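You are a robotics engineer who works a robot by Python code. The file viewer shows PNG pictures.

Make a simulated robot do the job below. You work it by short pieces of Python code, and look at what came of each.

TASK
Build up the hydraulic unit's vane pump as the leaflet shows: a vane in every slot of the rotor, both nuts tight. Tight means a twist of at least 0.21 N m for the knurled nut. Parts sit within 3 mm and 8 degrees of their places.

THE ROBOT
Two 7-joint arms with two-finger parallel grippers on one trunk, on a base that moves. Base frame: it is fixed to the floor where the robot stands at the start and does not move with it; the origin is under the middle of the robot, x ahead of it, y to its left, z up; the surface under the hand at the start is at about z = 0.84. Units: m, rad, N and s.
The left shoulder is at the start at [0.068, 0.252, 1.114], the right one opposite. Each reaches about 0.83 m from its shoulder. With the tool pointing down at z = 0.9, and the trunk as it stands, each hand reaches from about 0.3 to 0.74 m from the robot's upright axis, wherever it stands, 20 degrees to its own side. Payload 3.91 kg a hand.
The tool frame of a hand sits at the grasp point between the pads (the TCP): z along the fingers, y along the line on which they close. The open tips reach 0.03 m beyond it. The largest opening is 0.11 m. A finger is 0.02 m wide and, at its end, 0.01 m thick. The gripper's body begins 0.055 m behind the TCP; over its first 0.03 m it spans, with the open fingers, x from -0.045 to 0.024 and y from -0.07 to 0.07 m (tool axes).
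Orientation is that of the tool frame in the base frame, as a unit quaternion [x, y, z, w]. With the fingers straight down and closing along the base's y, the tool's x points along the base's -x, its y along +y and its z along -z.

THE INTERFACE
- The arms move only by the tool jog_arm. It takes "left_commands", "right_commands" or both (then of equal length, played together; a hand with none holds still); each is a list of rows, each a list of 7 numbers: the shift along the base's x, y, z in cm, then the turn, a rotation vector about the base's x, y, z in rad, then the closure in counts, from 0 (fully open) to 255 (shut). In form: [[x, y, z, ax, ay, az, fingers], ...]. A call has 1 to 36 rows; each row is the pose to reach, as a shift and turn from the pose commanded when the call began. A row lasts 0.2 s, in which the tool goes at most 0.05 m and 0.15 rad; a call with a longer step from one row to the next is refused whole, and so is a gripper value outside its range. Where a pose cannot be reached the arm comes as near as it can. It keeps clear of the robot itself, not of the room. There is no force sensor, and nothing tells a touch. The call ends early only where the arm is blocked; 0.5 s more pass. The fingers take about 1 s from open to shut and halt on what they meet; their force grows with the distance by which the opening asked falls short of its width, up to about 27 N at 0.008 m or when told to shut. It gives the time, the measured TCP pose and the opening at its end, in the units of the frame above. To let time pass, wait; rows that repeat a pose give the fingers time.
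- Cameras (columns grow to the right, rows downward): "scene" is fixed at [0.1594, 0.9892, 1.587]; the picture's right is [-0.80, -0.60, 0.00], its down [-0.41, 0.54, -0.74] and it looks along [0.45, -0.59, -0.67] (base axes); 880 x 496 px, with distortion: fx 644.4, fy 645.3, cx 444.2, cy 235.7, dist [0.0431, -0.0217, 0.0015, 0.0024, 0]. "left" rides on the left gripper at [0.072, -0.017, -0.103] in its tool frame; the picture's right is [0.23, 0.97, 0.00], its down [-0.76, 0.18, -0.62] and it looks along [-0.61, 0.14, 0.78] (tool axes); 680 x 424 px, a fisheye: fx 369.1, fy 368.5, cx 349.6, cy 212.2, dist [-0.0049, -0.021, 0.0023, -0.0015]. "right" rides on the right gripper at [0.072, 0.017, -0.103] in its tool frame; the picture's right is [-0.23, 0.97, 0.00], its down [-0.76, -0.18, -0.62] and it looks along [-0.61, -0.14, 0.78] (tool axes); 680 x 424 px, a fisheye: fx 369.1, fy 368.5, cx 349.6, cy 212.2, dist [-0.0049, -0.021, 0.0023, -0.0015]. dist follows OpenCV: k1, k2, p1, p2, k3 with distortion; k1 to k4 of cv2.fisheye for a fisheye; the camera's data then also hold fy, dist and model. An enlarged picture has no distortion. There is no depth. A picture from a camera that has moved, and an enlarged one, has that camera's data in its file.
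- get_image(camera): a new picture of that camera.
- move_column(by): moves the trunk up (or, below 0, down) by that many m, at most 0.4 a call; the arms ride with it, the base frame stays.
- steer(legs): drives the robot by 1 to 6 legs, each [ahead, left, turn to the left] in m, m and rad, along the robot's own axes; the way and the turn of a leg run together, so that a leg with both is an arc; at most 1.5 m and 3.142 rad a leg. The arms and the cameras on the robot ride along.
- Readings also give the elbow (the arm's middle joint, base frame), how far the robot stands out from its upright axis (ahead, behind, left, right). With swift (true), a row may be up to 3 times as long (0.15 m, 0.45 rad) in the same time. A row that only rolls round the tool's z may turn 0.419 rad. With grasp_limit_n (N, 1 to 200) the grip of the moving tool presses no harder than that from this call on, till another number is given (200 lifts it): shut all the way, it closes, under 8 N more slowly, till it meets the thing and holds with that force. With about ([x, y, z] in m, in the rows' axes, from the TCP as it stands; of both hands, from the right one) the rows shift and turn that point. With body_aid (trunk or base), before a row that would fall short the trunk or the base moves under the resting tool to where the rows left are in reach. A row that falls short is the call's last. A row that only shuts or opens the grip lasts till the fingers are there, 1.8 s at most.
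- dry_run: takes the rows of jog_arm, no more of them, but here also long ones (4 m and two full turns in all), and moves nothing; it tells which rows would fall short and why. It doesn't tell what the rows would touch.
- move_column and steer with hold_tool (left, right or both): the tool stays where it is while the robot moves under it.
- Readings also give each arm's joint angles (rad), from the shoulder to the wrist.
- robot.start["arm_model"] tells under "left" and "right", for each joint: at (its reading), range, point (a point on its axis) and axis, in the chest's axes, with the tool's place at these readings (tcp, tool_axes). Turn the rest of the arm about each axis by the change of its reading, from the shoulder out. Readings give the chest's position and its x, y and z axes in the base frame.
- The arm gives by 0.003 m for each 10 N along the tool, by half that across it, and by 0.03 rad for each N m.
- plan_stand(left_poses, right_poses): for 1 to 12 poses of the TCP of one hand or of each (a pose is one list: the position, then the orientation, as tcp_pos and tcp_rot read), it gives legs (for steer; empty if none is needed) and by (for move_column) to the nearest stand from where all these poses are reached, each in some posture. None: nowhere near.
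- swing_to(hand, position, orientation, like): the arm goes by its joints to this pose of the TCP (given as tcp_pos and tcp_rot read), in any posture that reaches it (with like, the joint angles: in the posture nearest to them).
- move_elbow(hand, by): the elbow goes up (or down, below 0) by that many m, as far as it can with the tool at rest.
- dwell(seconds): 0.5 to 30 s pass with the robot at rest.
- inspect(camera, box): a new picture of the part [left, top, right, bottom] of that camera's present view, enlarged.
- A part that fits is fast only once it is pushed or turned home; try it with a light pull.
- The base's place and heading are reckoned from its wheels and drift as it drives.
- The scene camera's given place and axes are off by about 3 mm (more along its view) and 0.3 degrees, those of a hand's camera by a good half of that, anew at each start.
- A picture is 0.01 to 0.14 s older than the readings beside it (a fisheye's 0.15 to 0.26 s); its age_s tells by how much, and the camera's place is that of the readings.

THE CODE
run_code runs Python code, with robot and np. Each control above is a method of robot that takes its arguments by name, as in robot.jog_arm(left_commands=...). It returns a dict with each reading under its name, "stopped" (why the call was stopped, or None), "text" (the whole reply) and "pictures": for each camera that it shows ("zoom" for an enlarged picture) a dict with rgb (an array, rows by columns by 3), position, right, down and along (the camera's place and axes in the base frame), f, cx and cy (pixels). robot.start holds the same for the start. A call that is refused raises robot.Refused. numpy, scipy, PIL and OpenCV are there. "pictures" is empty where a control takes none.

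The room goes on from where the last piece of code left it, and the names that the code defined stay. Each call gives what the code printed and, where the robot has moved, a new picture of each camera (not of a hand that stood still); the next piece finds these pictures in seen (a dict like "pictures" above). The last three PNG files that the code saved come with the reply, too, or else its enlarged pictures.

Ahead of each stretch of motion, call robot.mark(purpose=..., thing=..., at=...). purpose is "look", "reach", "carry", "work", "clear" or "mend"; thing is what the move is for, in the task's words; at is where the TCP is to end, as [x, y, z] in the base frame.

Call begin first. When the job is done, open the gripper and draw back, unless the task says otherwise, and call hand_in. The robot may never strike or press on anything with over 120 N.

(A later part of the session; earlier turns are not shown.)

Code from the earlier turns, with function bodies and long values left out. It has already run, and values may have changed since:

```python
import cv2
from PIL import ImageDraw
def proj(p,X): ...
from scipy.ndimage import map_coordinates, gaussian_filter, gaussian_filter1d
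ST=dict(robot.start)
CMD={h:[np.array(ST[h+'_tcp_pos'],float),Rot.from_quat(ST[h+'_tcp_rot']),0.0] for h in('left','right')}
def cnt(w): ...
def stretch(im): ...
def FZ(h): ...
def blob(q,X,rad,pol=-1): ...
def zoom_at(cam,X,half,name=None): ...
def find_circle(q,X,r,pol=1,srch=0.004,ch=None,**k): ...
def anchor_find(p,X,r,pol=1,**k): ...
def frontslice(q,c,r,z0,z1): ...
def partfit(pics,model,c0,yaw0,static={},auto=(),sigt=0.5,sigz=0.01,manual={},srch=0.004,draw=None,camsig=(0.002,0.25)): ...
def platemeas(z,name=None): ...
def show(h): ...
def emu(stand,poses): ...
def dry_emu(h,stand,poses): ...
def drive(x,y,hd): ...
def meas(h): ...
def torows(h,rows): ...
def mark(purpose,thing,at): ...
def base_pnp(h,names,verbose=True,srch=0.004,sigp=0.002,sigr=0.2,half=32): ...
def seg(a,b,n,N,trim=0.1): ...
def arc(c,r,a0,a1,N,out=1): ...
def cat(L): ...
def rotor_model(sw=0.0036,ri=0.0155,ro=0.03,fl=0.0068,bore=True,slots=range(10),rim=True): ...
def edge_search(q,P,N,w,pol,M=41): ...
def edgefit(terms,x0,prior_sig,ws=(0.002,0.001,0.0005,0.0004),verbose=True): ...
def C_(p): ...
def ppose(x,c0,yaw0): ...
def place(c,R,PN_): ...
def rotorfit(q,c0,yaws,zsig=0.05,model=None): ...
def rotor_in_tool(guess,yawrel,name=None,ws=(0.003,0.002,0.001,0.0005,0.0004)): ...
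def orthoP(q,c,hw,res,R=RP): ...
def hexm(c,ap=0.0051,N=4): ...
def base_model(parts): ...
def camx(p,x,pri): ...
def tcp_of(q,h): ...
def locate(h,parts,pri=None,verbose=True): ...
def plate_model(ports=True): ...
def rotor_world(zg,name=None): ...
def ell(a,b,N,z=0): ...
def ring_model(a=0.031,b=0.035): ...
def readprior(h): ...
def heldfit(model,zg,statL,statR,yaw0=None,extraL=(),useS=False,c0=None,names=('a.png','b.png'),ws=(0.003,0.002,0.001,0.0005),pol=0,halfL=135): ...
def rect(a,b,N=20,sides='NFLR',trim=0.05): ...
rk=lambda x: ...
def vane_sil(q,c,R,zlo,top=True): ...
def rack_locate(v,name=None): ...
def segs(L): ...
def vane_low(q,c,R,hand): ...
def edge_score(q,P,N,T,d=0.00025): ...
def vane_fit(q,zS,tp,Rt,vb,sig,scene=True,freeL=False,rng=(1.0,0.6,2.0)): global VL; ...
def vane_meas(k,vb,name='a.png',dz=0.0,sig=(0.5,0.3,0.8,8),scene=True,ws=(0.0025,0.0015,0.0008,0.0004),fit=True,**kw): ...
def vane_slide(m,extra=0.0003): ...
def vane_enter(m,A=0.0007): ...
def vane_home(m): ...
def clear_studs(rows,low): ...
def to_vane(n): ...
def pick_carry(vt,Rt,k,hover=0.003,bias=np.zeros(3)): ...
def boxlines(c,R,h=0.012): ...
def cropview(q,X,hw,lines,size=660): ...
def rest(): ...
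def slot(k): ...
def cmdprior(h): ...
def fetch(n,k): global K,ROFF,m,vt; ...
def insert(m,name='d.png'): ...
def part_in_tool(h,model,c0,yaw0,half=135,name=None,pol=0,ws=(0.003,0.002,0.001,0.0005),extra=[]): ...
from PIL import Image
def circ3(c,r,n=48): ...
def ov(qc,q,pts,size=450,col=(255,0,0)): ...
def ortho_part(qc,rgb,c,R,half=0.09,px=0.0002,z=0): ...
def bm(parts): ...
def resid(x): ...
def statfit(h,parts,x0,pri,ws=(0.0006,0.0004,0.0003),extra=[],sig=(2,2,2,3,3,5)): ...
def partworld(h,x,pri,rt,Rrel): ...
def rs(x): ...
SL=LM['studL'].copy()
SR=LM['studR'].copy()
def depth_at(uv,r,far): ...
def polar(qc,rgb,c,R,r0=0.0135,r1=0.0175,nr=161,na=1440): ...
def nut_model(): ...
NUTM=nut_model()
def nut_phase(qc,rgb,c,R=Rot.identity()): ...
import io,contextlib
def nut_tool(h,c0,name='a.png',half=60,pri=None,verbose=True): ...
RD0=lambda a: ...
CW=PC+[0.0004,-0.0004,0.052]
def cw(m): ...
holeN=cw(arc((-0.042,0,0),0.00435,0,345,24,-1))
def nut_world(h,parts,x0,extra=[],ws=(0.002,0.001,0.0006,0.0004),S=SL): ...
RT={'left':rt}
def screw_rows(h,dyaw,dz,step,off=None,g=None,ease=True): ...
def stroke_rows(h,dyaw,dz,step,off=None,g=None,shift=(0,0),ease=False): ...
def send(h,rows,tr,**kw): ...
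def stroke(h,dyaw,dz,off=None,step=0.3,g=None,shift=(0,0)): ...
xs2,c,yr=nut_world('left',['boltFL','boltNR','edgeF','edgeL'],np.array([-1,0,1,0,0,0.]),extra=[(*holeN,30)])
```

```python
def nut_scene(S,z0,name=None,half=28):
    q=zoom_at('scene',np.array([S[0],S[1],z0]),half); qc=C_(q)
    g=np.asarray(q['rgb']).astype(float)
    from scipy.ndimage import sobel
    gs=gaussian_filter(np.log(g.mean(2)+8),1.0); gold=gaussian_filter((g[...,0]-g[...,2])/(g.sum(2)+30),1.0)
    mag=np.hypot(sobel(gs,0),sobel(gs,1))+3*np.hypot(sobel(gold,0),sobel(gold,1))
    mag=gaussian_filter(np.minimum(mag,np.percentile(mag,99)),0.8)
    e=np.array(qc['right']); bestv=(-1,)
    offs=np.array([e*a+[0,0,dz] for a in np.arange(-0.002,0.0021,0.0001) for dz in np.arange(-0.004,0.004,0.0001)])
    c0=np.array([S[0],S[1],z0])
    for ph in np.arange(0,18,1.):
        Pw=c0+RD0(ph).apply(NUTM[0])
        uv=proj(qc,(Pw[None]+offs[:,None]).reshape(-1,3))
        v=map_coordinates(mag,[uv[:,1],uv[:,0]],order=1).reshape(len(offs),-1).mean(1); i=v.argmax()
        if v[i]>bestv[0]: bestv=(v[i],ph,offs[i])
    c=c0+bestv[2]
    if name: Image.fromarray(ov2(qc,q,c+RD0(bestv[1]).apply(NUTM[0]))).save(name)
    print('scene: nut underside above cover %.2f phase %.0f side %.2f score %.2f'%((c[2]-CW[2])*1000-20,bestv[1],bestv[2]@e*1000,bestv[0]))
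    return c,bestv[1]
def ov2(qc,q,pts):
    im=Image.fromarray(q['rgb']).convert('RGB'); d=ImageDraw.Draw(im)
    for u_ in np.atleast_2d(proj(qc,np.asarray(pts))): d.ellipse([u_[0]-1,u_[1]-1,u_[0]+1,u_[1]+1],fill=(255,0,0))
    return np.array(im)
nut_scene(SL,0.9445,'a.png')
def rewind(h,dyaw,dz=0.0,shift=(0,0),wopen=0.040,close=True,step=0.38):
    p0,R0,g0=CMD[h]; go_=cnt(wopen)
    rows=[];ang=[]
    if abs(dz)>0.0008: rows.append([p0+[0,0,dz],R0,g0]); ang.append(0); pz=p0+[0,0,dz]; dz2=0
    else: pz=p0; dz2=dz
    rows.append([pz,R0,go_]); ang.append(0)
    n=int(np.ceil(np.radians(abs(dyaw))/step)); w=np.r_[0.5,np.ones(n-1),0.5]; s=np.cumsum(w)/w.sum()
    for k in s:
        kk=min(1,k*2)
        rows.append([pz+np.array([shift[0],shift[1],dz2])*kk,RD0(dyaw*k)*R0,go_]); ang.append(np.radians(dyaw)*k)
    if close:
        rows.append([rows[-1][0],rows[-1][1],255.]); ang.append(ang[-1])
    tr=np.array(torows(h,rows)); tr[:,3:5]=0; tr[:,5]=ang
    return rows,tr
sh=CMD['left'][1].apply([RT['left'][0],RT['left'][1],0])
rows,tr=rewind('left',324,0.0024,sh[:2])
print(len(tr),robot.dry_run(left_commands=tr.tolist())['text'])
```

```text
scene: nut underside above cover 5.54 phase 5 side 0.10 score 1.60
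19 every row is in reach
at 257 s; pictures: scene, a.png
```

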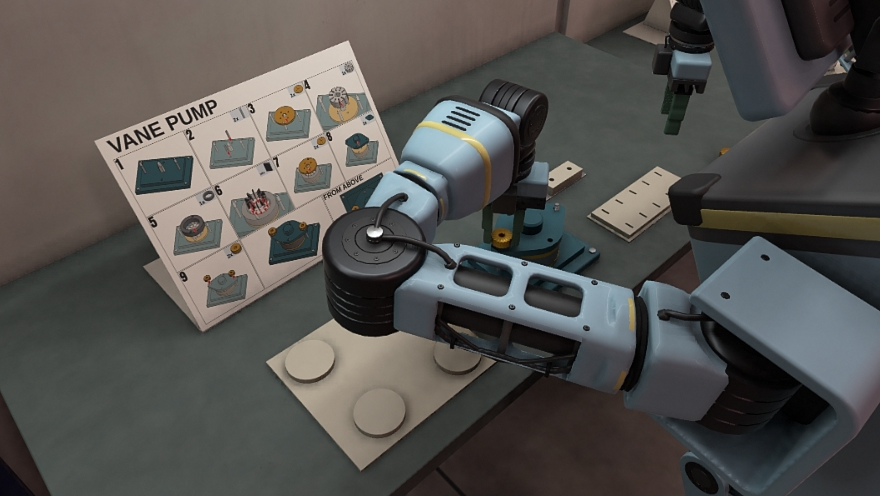

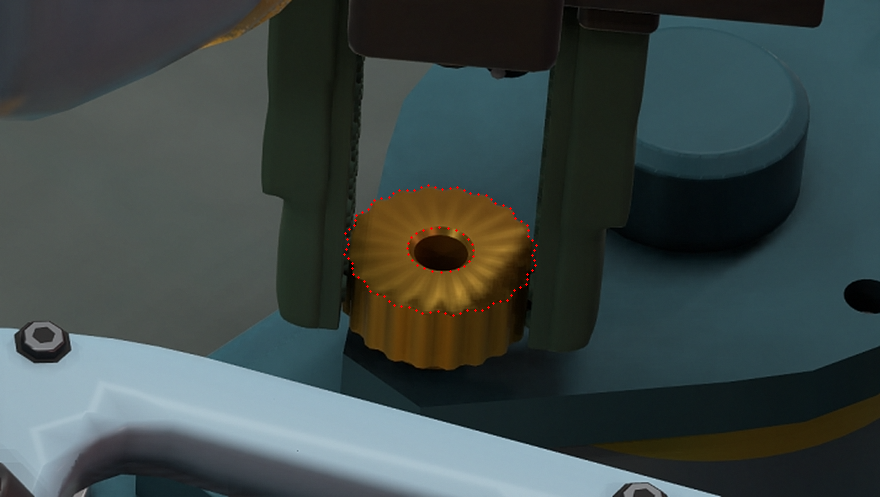

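```python
mark('work','knurled nut',rows[-1][0])
try:
    r=send('left',rows,tr)
    r=stroke('left',-324,-0.0011)
except robot.Refused as e:
    print('refused',e)
rest()
RT['left']=np.array([0,0,0.0185])
nut_scene(SL,0.946,'a.png')
xs2,c,yr=nut_world('left',['boltFL','boltNR','edgeF','edgeL'],xs2-[0,0,2.5,0,0,0],extra=[(*holeN,30)])
```

```text
left t 261.2 pos [0.5196 0.3764 0.9644] ypr 83.07 [-0.09 -0.08] w 0.0298 | meas-cmd mm [ 1.5  -0.52  1.02] deg [-0.08  0.09  0.07] q [2.423, 0.63, -1.859, 2.009, 1.798, -1.388, 2.944] stopped None
left t 265.6 pos [0.5191 0.3764 0.9622] ypr 118.79 [ 0.1  -0.06] w 0.0298 | meas-cmd mm [ 1.   -0.52 -0.08] deg [-0.06 -0.1  -0.21] q [2.192, 0.66, -1.58, 2.014, 1.679, -1.587, -2.681] stopped None
scene: nut underside above cover 4.44 phase 5 side 0.10 score 1.59
 inliers 7/24 12/24 13/24 20/20 24/24
 inliers 83/104
part in tool mm [-0.06 -0.07 18.99] yawrel -114.25 axis (deg) [-0.04  0.09]
cam [-2.1 -0.1 -0.1  2.3 -2.9 -6.4] nut top - stud top [ 0.15 -0.28 12.28] above cover 1.69
at 266 s; pictures: scene, a.png, c.png
```

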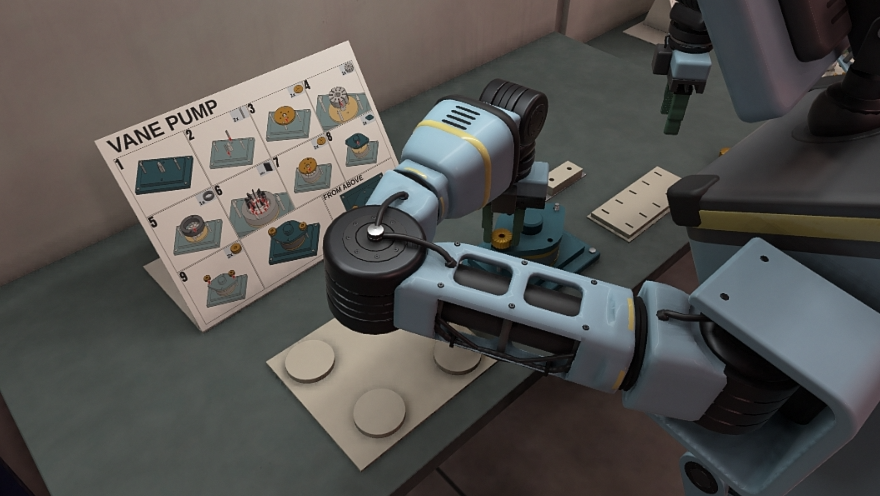

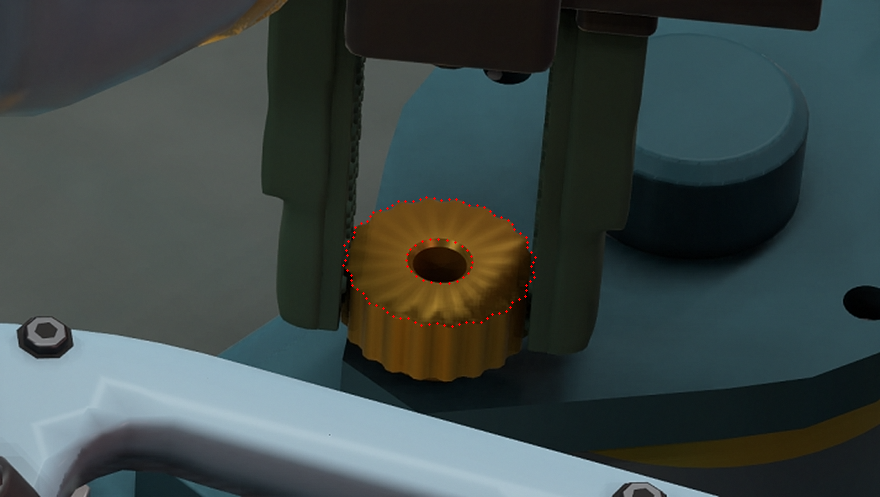

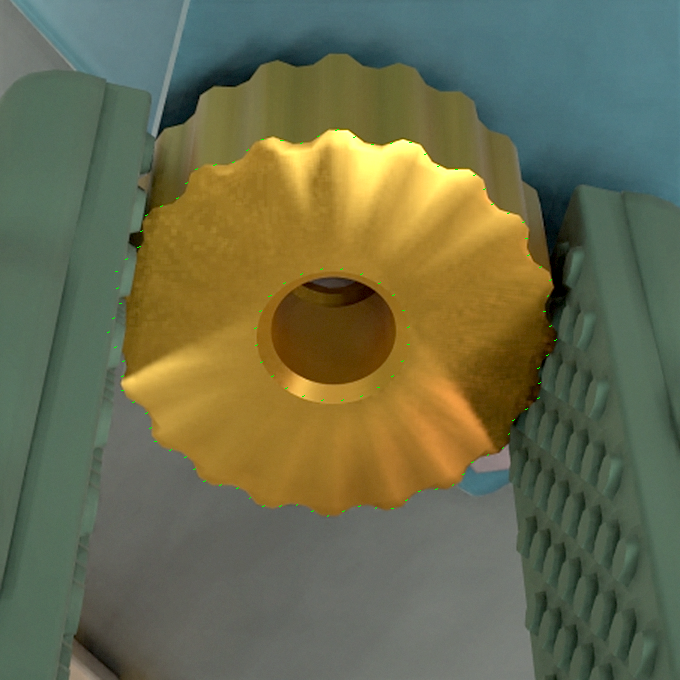

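```python
rows,tr=rewind('left',324,0.0)
mark('work','knurled nut',rows[-1][0]-[0,0,0.0011])
r=send('left',rows,tr)
r=stroke('left',-324,-0.0011)
rest()
nut_scene(SL,0.945,'a.png')
xs2,c,yr=nut_world('left',['boltFL','boltNR','edgeF','edgeL'],xs2,extra=[(*holeN,30)])
```

```text
left t 270.7 pos [0.5187 0.3764 0.9618] ypr 82.83 [-0.25 -0.07] w 0.0298 | meas-cmd mm [ 0.6  -0.52 -0.48] deg [-0.07  0.25 -0.17] q [2.407, 0.634, -1.845, 2.009, 1.791, -1.395, 2.939] stopped None
left t 275.1 pos [0.5198 0.3766 0.9613] ypr 118.64 [-0.06 -0.1 ] w 0.0298 | meas-cmd mm [ 1.7  -0.32  0.12] deg [-0.1   0.06 -0.36] q [2.196, 0.66, -1.59, 2.011, 1.682, -1.578, -2.684] stopped None
scene: nut underside above cover 3.34 phase 5 side 0.10 score 1.56
 inliers 8/24 12/24 12/24 18/20 24/24
 inliers 83/104
part in tool mm [ 0.19 -0.06 18.52] yawrel -114.46 axis (deg) [-0.07  0.2 ]
cam [-1.9  0.3 -0.6  1.4 -0.6 -5.6] nut top - stud top [ 0.14 -0.32 11.23] above cover 0.64
at 276 s; pictures: scene, a.png, c.png
```

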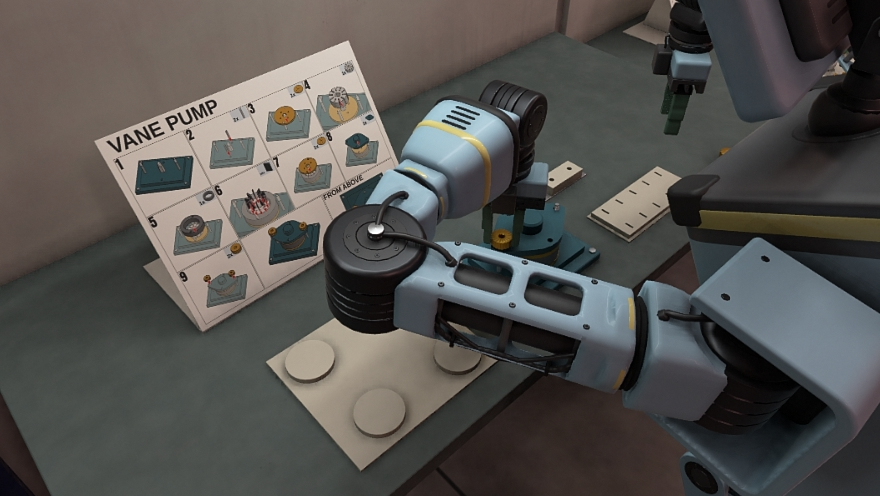

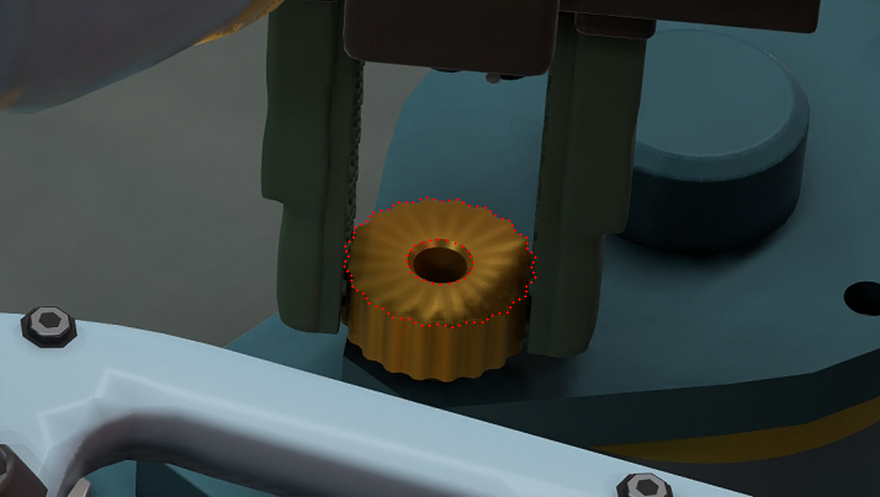

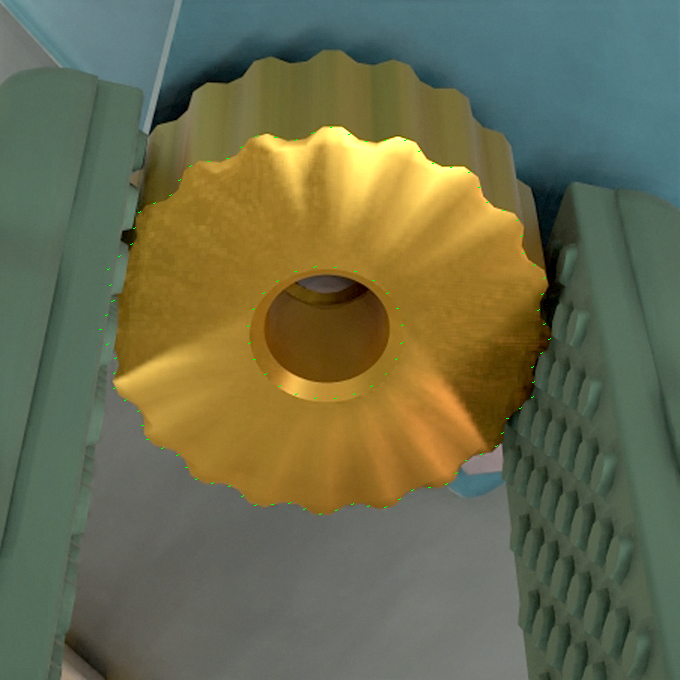

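```python
def nutcheck(h):
    with contextlib.redirect_stdout(io.StringIO()):
        rt,Rrel,yr=nut_tool(h,CMD[h][0]+CMD[h][1].apply(RT[h]),name='c.png')
    RT[h]=rt
    lag=np.degrees((meas(h)[1]*CMD[h][1].inv()).as_rotvec()[2])
    print('in tool',np.round(rt*1000,2),'phase in tool %.2f'%(yr%18),'lag %.2f'%lag,'w %.4f'%ST[h+'_gripper_width'])
    return yr%18,lag
print(nutcheck('left'))
rows,tr=rewind('left',324,0.0)
mark('work','knurled nut',rows[-1][0]-[0,0,0.0006])
r=send('left',rows,tr)
r=stroke('left',-130,-0.0004)
rest()
nutcheck('left')
q=zoom_at('left',SL,170,'a.png')
```

```text
in tool [ 0.16 -0.06 18.61] phase in tool 11.57 lag -0.36 w 0.0298
(np.float64(11.573714825149125), np.float64(-0.362196824050688))
left t 280.2 pos [0.5193 0.3766 0.9614] ypr 83.07 [0. 0.] w 0.0298 | meas-cmd mm [ 1.2  -0.32  0.22] deg [0.   0.   0.07] q [2.407, 0.634, -1.848, 2.012, 1.784, -1.391, 2.946] stopped None
left t 282.4 pos [0.5182 0.3779 0.9616] ypr -47.2 [0. 0.] w 0.0298 | meas-cmd mm [0.11 0.98 0.82] deg [ 0.   0.  -0.2] q [2.3, 0.654, -1.721, 2.014, 1.73, -1.487, 0.689] stopped None
in tool [ 0.26 -0.06 18.7 ] phase in tool 11.25 lag -0.41 w 0.0298
at 283 s; pictures: scene, left, c.png, a.png
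```

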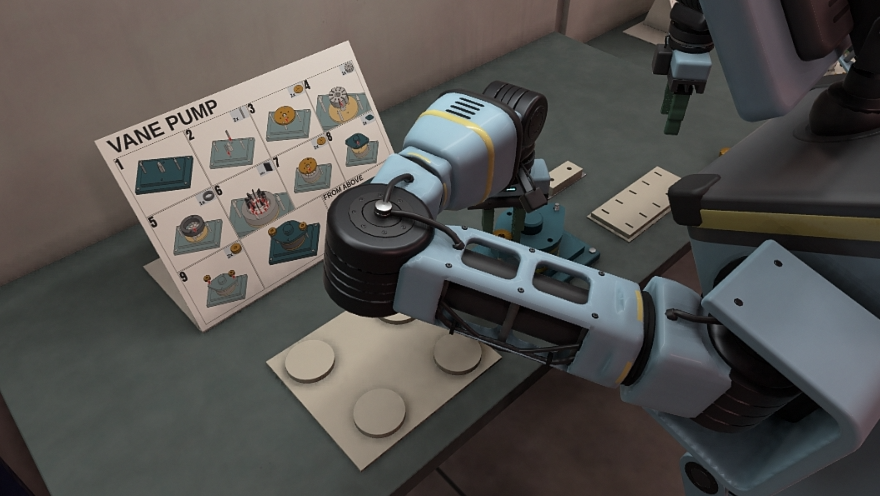

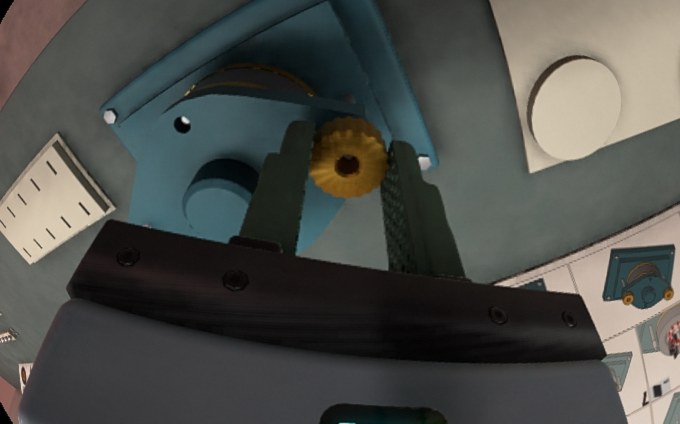

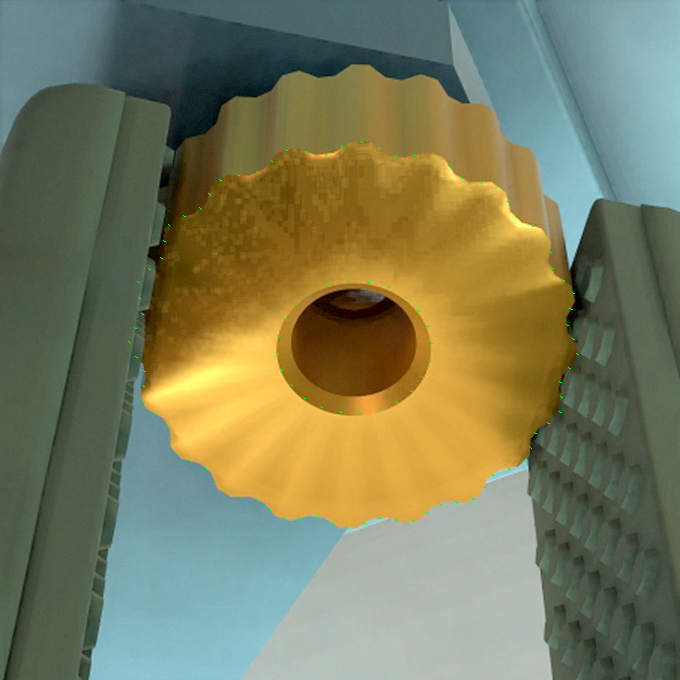

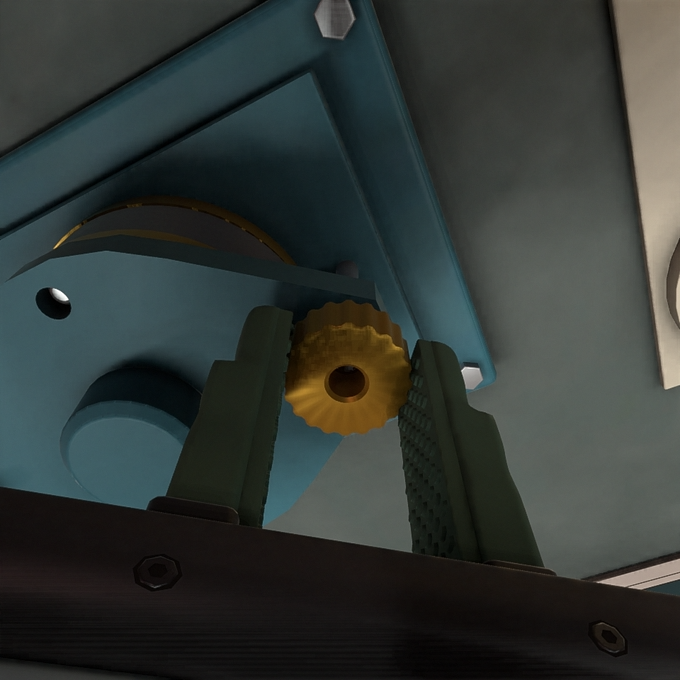

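```python
ref=zoom_at('scene',SR+[0,0.02,-0.01],40)
r=stroke('left',-63,-0.0002,step=0.2)
rest()
nutcheck('left')
q=zoom_at('scene',SR+[0,0.02,-0.01],40,'a.png')
```

```text
left t 284.6 pos [0.5187 0.3774 0.9601] ypr -110.07 [0.09 0.07] w 0.0298 | meas-cmd mm [ 0.61  0.48 -0.48] deg [ 0.07 -0.09 -0.07] q [2.238, 0.66, -1.655, 2.012, 1.696, -1.532, -0.4] stopped None
in tool [ 0.28 -0.08 18.64] phase in tool 11.30 lag -0.07 w 0.0298
at 285 s; pictures: scene, left, c.png, a.png
```

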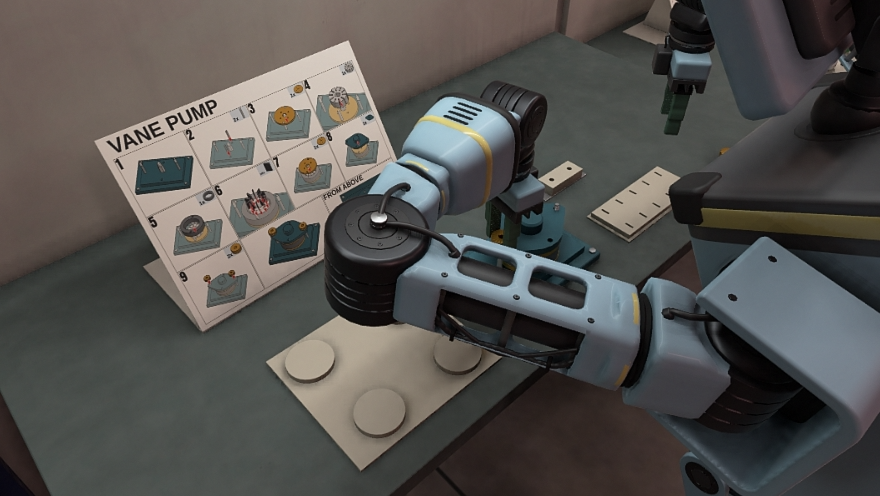

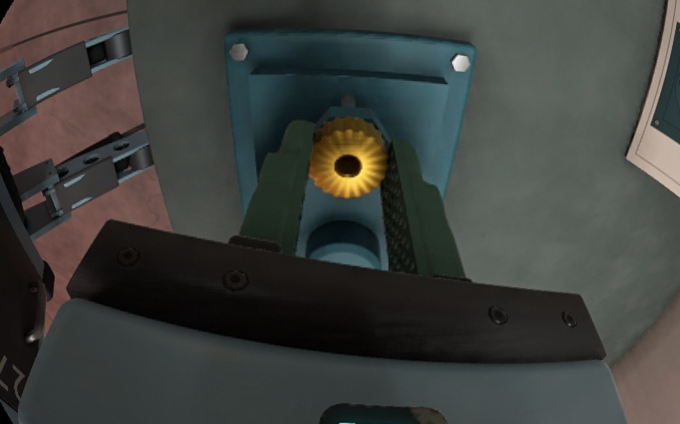

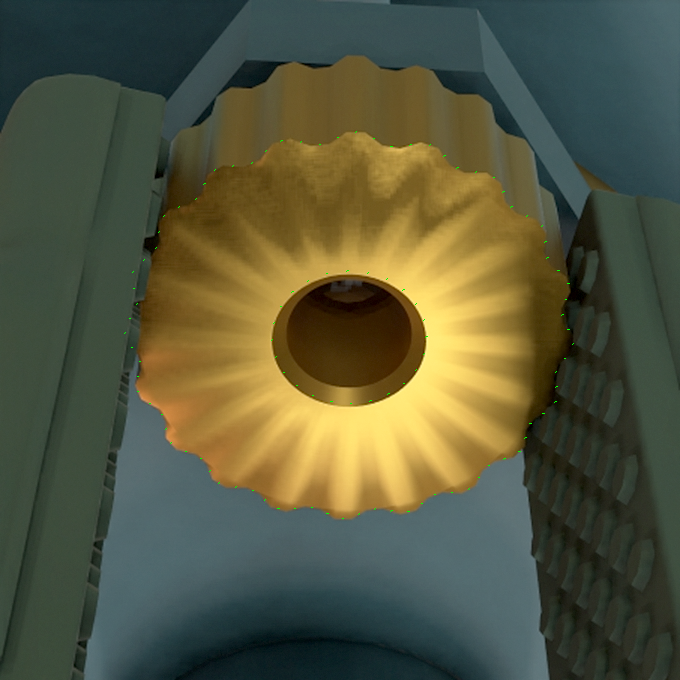

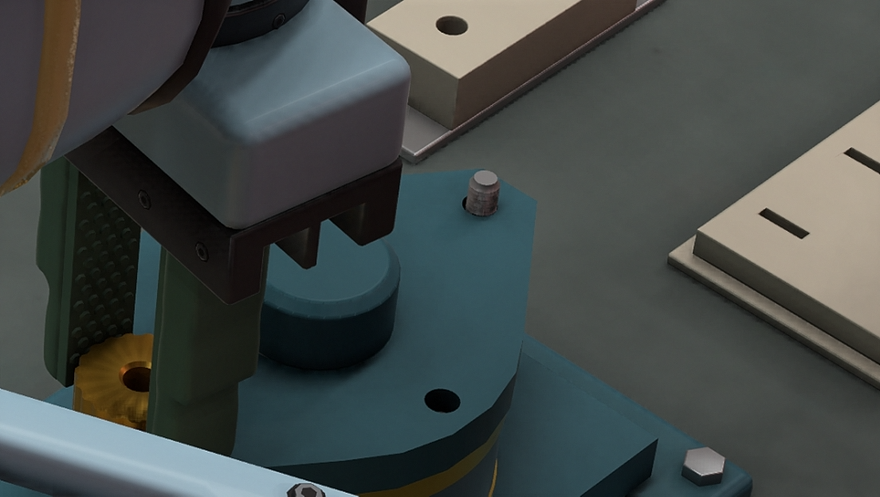

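```python
def shiftof(a,b,box):
    A=np.asarray(a['rgb']).astype(np.float32).mean(2)[box[1]:box[3],box[0]:box[2]]; B=np.asarray(b['rgb']).astype(np.float32).mean(2)[box[1]:box[3],box[0]:box[2]]
    W=np.eye(2,3,dtype=np.float32)
    try:
        cc,W=cv2.findTransformECC(A,B,W,cv2.MOTION_TRANSLATION,(3,100,1e-6),None,3)
    except Exception as e: return None
    return np.round(W[:,2],2),round(cc,3)
print(shiftof(ref,q,(505,170,560,330)),shiftof(ref,q,(415,380,475,425)))
r=stroke('left',-63,-0.0002,step=0.2)
rest()
nutcheck('left')
q=zoom_at('scene',SR+[0,0.02,-0.01],40,'a.png')
print(shiftof(ref,q,(505,170,560,330)),shiftof(ref,q,(415,380,475,425)))
```

```text
(array([-0.82,  0.66], dtype=float32), 0.727) (array([ 0.02, -0.01], dtype=float32), 0.999)
left t 286.8 pos [0.5194 0.3759 0.9602] ypr -172.94 [0.23 0.01] w 0.0298 | meas-cmd mm [ 1.3  -1.02 -0.18] deg [ 0.01 -0.23  0.06] q [2.21, 0.661, -1.613, 2.014, 1.682, -1.562, -1.492] stopped None
in tool [ 0.28 -0.08 18.68] phase in tool 11.29 lag 0.06 w 0.0298
(array([-0.21,  0.47], dtype=float32), 0.825) (array([ 0.03, -0.01], dtype=float32), 0.999)
at 287 s; pictures: scene, left, c.png, a.png
```

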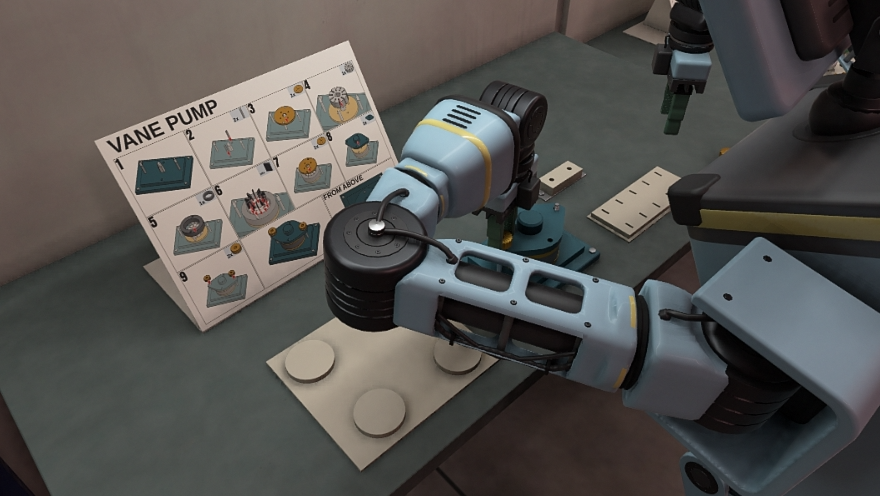

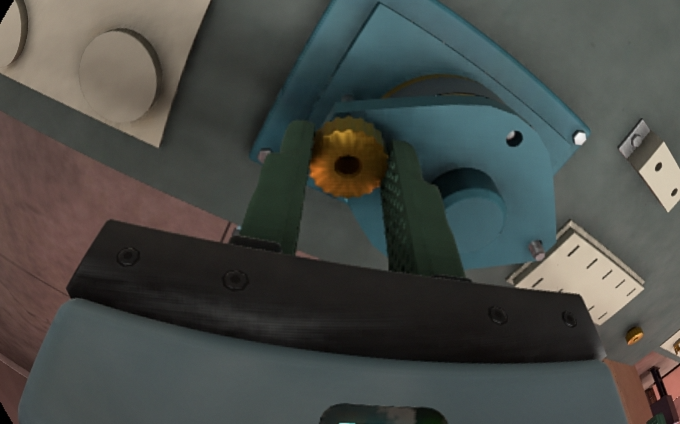

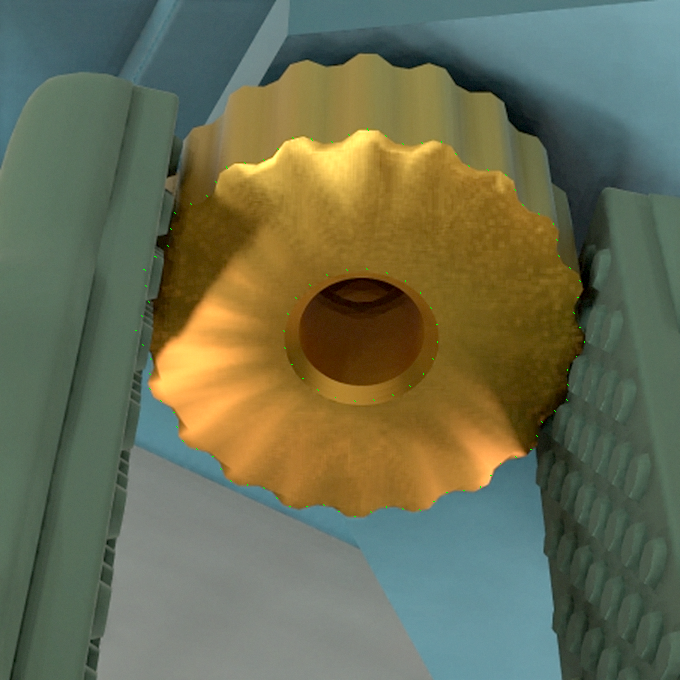

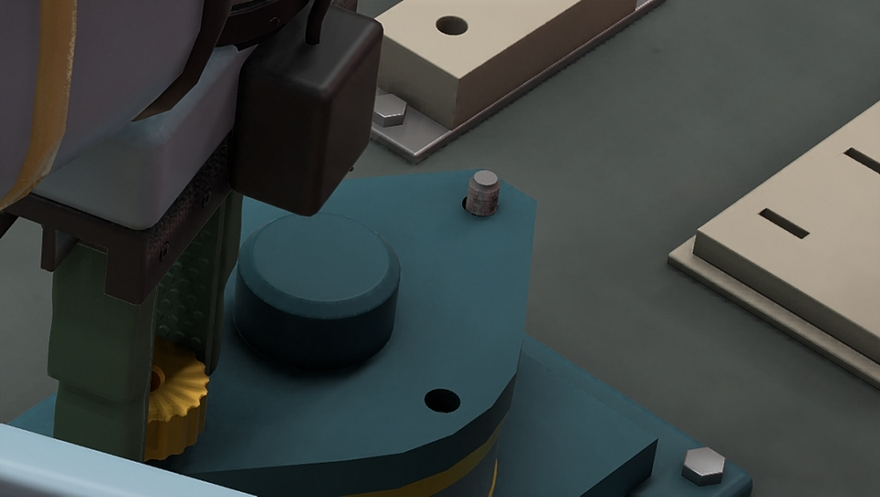

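```python
r=stroke('left',-75,-0.0002,step=0.2)
rest()
nutcheck('left')
q=zoom_at('scene',SR+[0,0.02,-0.01],40,'b.png')
print(shiftof(ref,q,(415,380,475,425)))
nut_scene(SL,0.944,'a.png')
xs2,c,yr=nut_world('left',['boltFL','boltNR','edgeF','edgeL'],xs2,extra=[(*holeN,30)])
```

```text
left t 289.2 pos [0.5186 0.3759 0.9606] ypr 111.74 [ 0.03 -0.16] w 0.0298 | meas-cmd mm [ 0.5  -1.02  0.42] deg [-0.16 -0.03 -0.26] q [2.182, 0.661, -1.585, 2.012, 1.67, -1.58, -2.805] stopped None
in tool [ 0.27 -0.07 18.72] phase in tool 11.27 lag -0.26 w 0.0298
(array([ 0.02, -0.01], dtype=float32), 0.999)
scene: nut underside above cover 2.24 phase 15 side 0.10 score 1.52
 inliers 8/24 10/24 13/24 18/20 24/24
 inliers 83/104
part in tool mm [ 0.3  -0.07 18.65] yawrel -96.73 axis (deg) [-0.01  0.12]
cam [-2.2  0.4 -0.6  1.2 -1.8 -6.7] nut top - stud top [ 0.16 -0.29 10.01] above cover -0.58
at 290 s; pictures: scene, left, b.png, a.png, c.png
```

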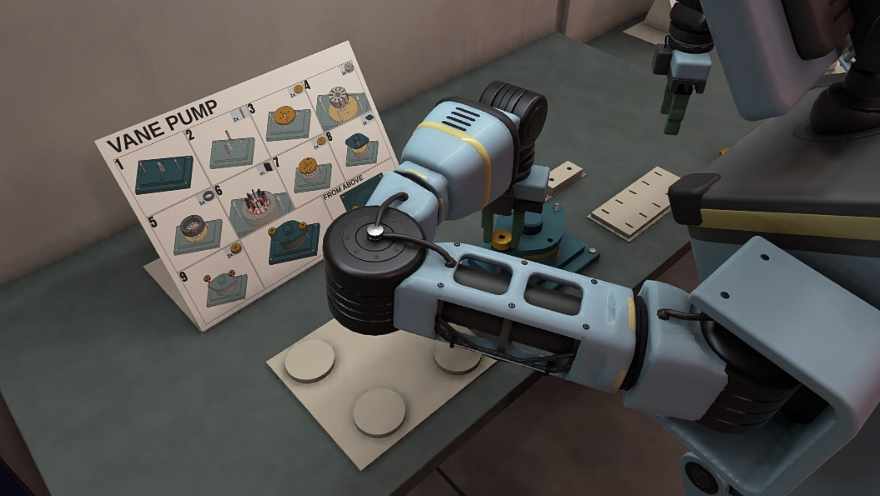

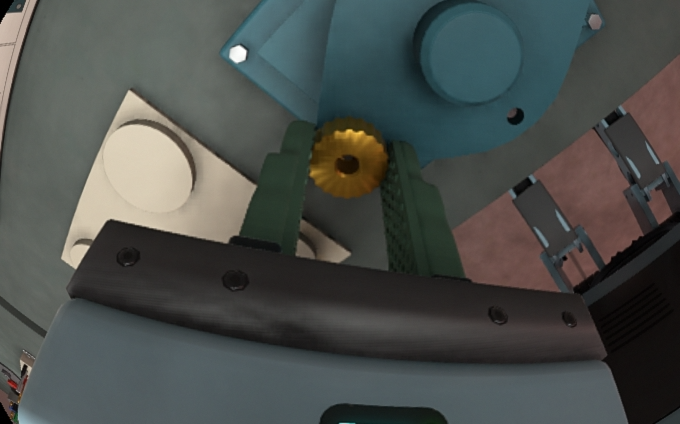

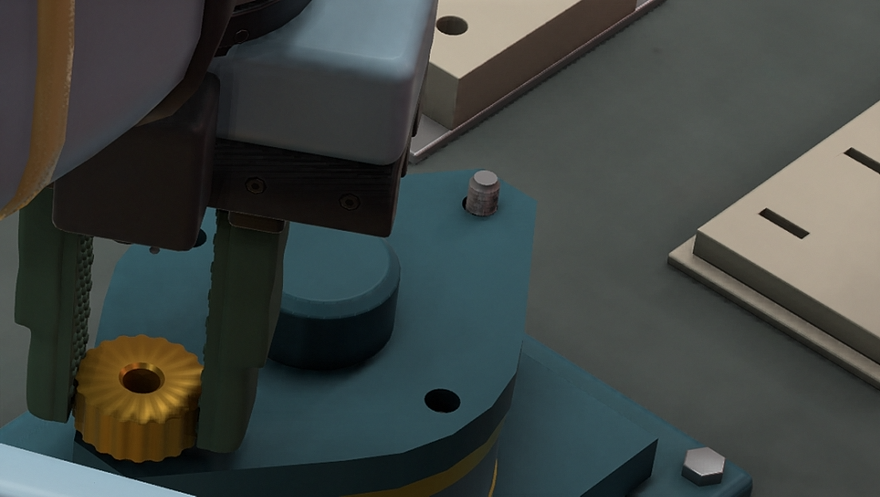

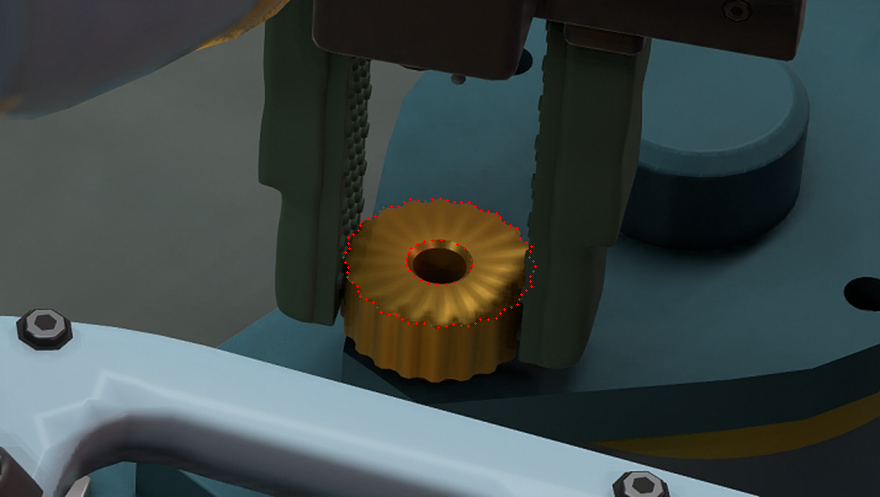

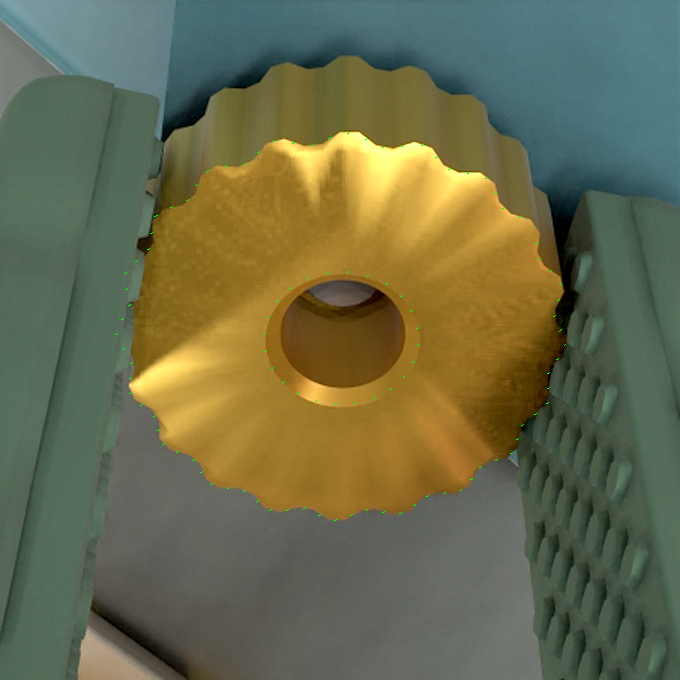

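```python
rows,tr=rewind('left',324,0.0)
mark('work','knurled nut',rows[-1][0]-[0,0,0.0011])
r=send('left',rows,tr)
r=stroke('left',-324,-0.0011)
rest()
nutcheck('left')
q=zoom_at('scene',SR+[0,0.02,-0.01],40,'b.png')
print(shiftof(ref,q,(415,380,475,425)))
nut_scene(SL,0.943,'a.png')
xs2,c,yr=nut_world('left',['boltFL','boltNR','edgeF','edgeL'],xs2,extra=[(*holeN,30)])
```

```text
left t 294.2 pos [0.5195 0.3763 0.9602] ypr 75.91 [-0.16  0.02] w 0.0298 | meas-cmd mm [ 1.4  -0.62  0.02] deg [ 0.02  0.16 -0.09] q [2.395, 0.634, -1.833, 2.011, 1.778, -1.403, 2.827] stopped None
left t 298.7 pos [0.5182 0.3773 0.9606] ypr 112.47 [ 0.03 -0.16] w 0.0309 | meas-cmd mm [0.11 0.38 1.52] deg [-0.16 -0.03  0.47] q [2.176, 0.661, -1.587, 2.014, 1.667, -1.578, -2.793] stopped None
in tool [ 0.41 -0.1  19.  ] phase in tool 2.01 lag 0.47 w 0.0308
(array([-0.83, -6.21], dtype=float32), 0.987)
scene: nut underside above cover 1.24 phase 6 side -0.10 score 1.66
 inliers 8/24 12/24 13/24 15/20 6/24
 inliers 86/104
part in tool mm [ 0.47 -0.09 18.88] yawrel -105.97 axis (deg) [-0.16 -0.02]
cam [-0.8  0.8 -0.3  3.1  1.2  5.4] nut top - stud top [ 0.53 -0.31  9.23] above cover -1.36
at 299 s; pictures: scene, b.png, a.png, c.png
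```

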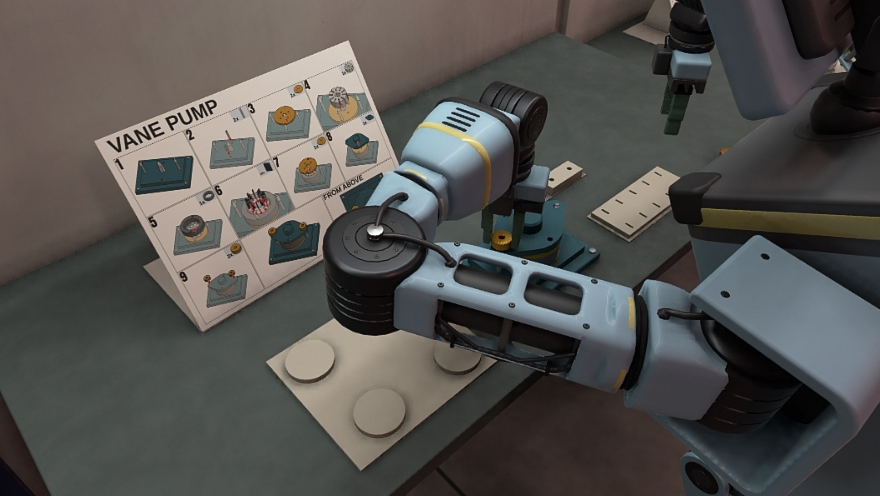

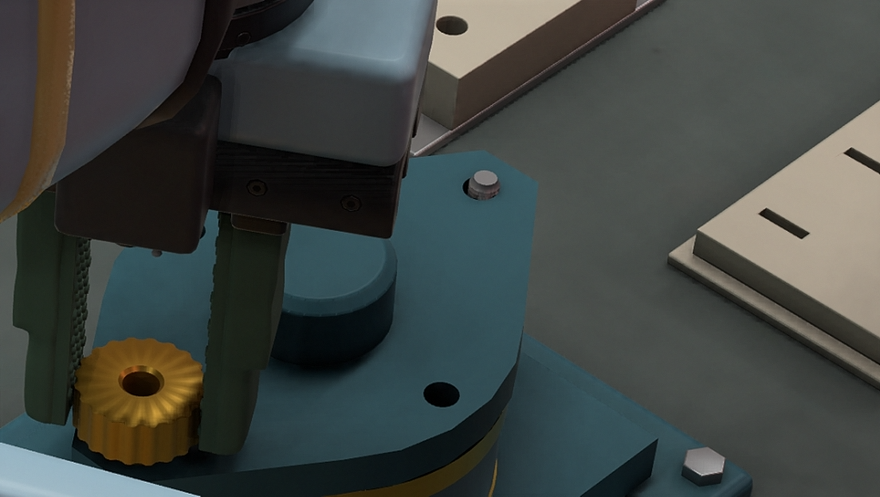

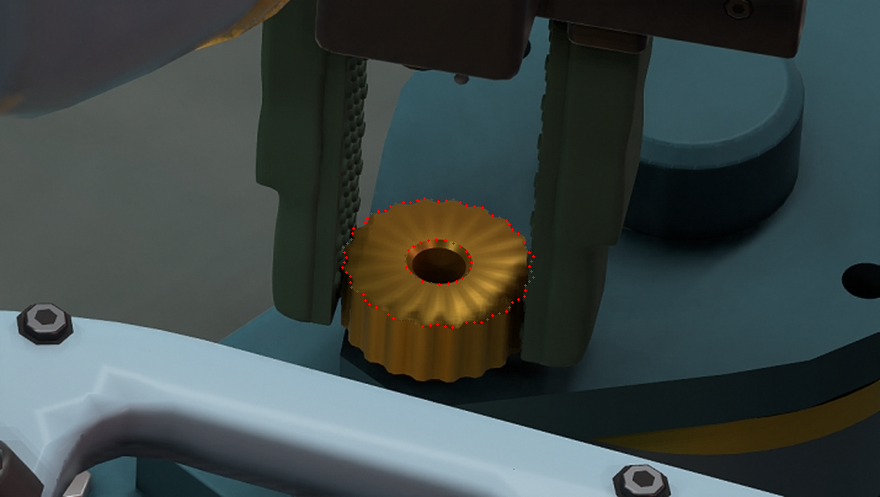

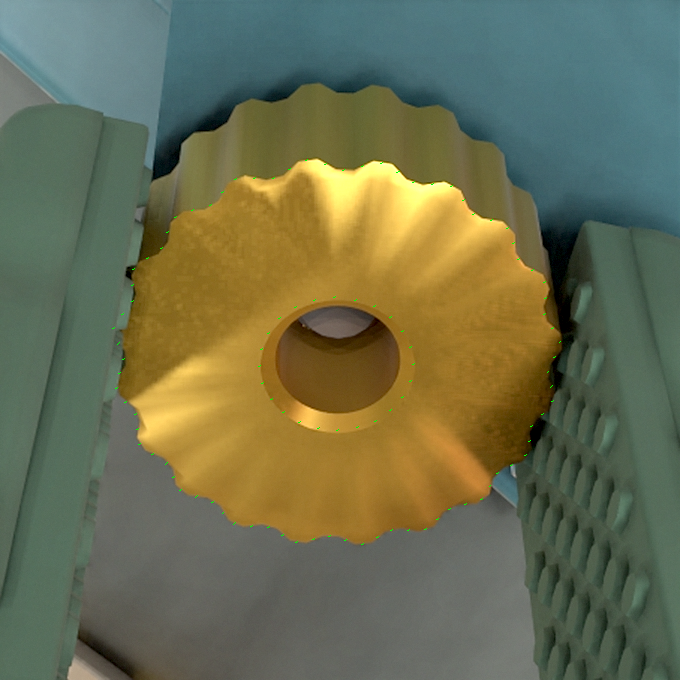

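```python
mark('mend','knurled nut',CMD['left'][0]+[0,0,0.0005])
r=stroke('left',80,0.0006,step=0.2)
rest()
nutcheck('left')
q=zoom_at('scene',SR+[0,0.02,-0.01],40,'b.png')
print(shiftof(ref,q,(415,380,475,425)))
```

```text
left t 301.1 pos [0.5201 0.3776 0.9594] ypr -168.46 [0.19 0.36] w 0.0301 | meas-cmd mm [ 2.01  0.68 -0.28] deg [ 0.37 -0.19 -0.46] q [2.241, 0.658, -1.637, 2.012, 1.698, -1.55, -1.417] stopped None
in tool [-0.82 -0.09 19.05] phase in tool 10.25 lag -0.35 w 0.0301
(array([-0.33, -3.59], dtype=float32), 0.991)
at 302 s; pictures: scene, left, c.png, b.png
```

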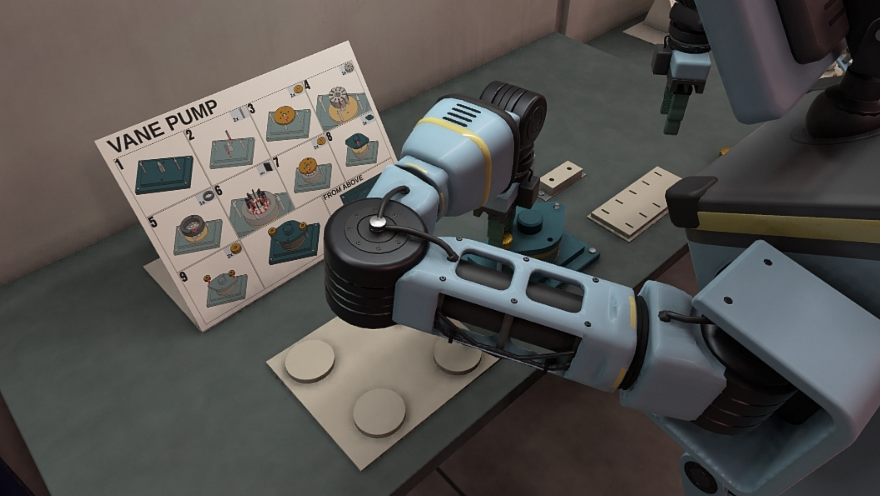

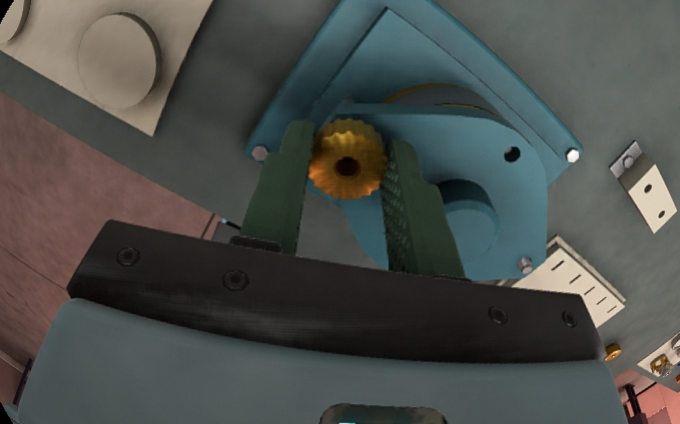

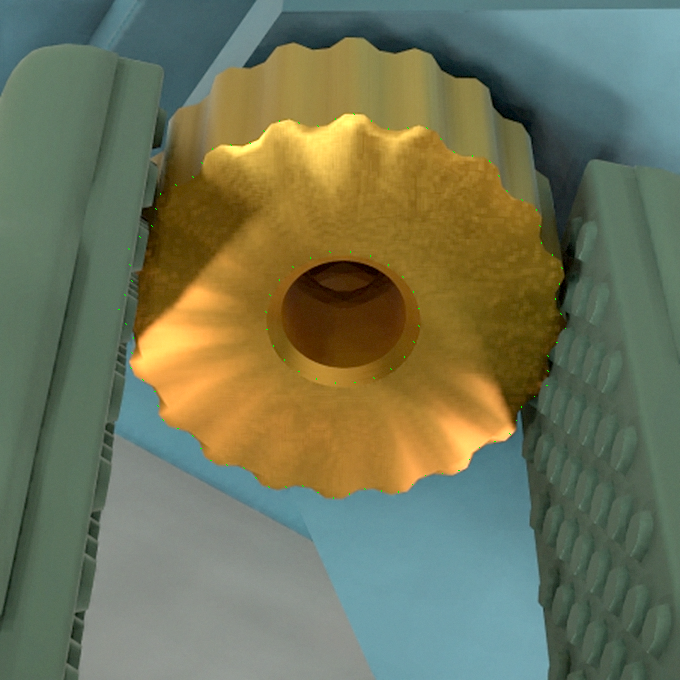

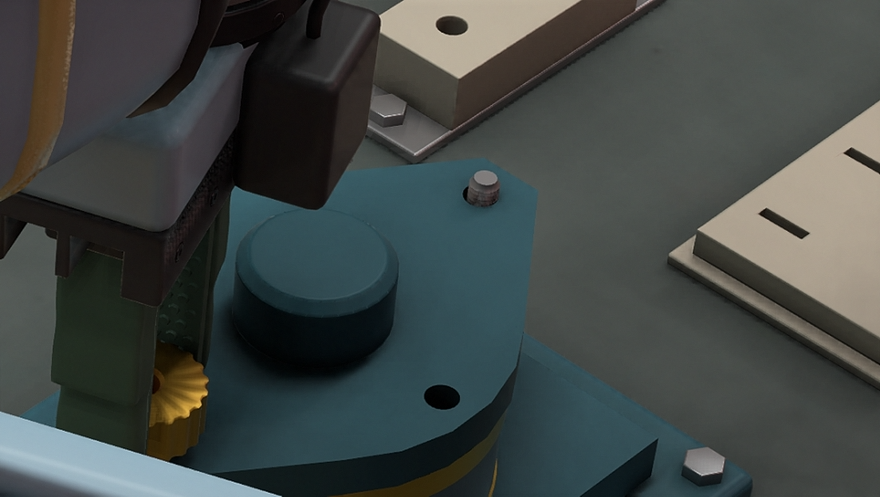

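```python
r=stroke('left',95,0.0003,step=0.2)
rest()
nutcheck('left')
q=zoom_at('scene',SR+[0,0.02,-0.01],40,'b.png')
print(shiftof(ref,q,(415,380,475,425)))
```

```text
left t 304.0 pos [0.518  0.3785 0.96  ] ypr -73.19 [0.02 0.41] w 0.0301 | meas-cmd mm [-0.09  1.59  0.02] deg [ 0.41 -0.02 -0.19] q [2.272, 0.656, -1.686, 2.014, 1.714, -1.517, 0.243] stopped None
in tool [-0.61 -0.04 18.8 ] phase in tool 10.28 lag -0.13 w 0.0301
(array([0.07, 0.13], dtype=float32), 0.998)
at 304 s; pictures: scene, left, c.png, b.png
```

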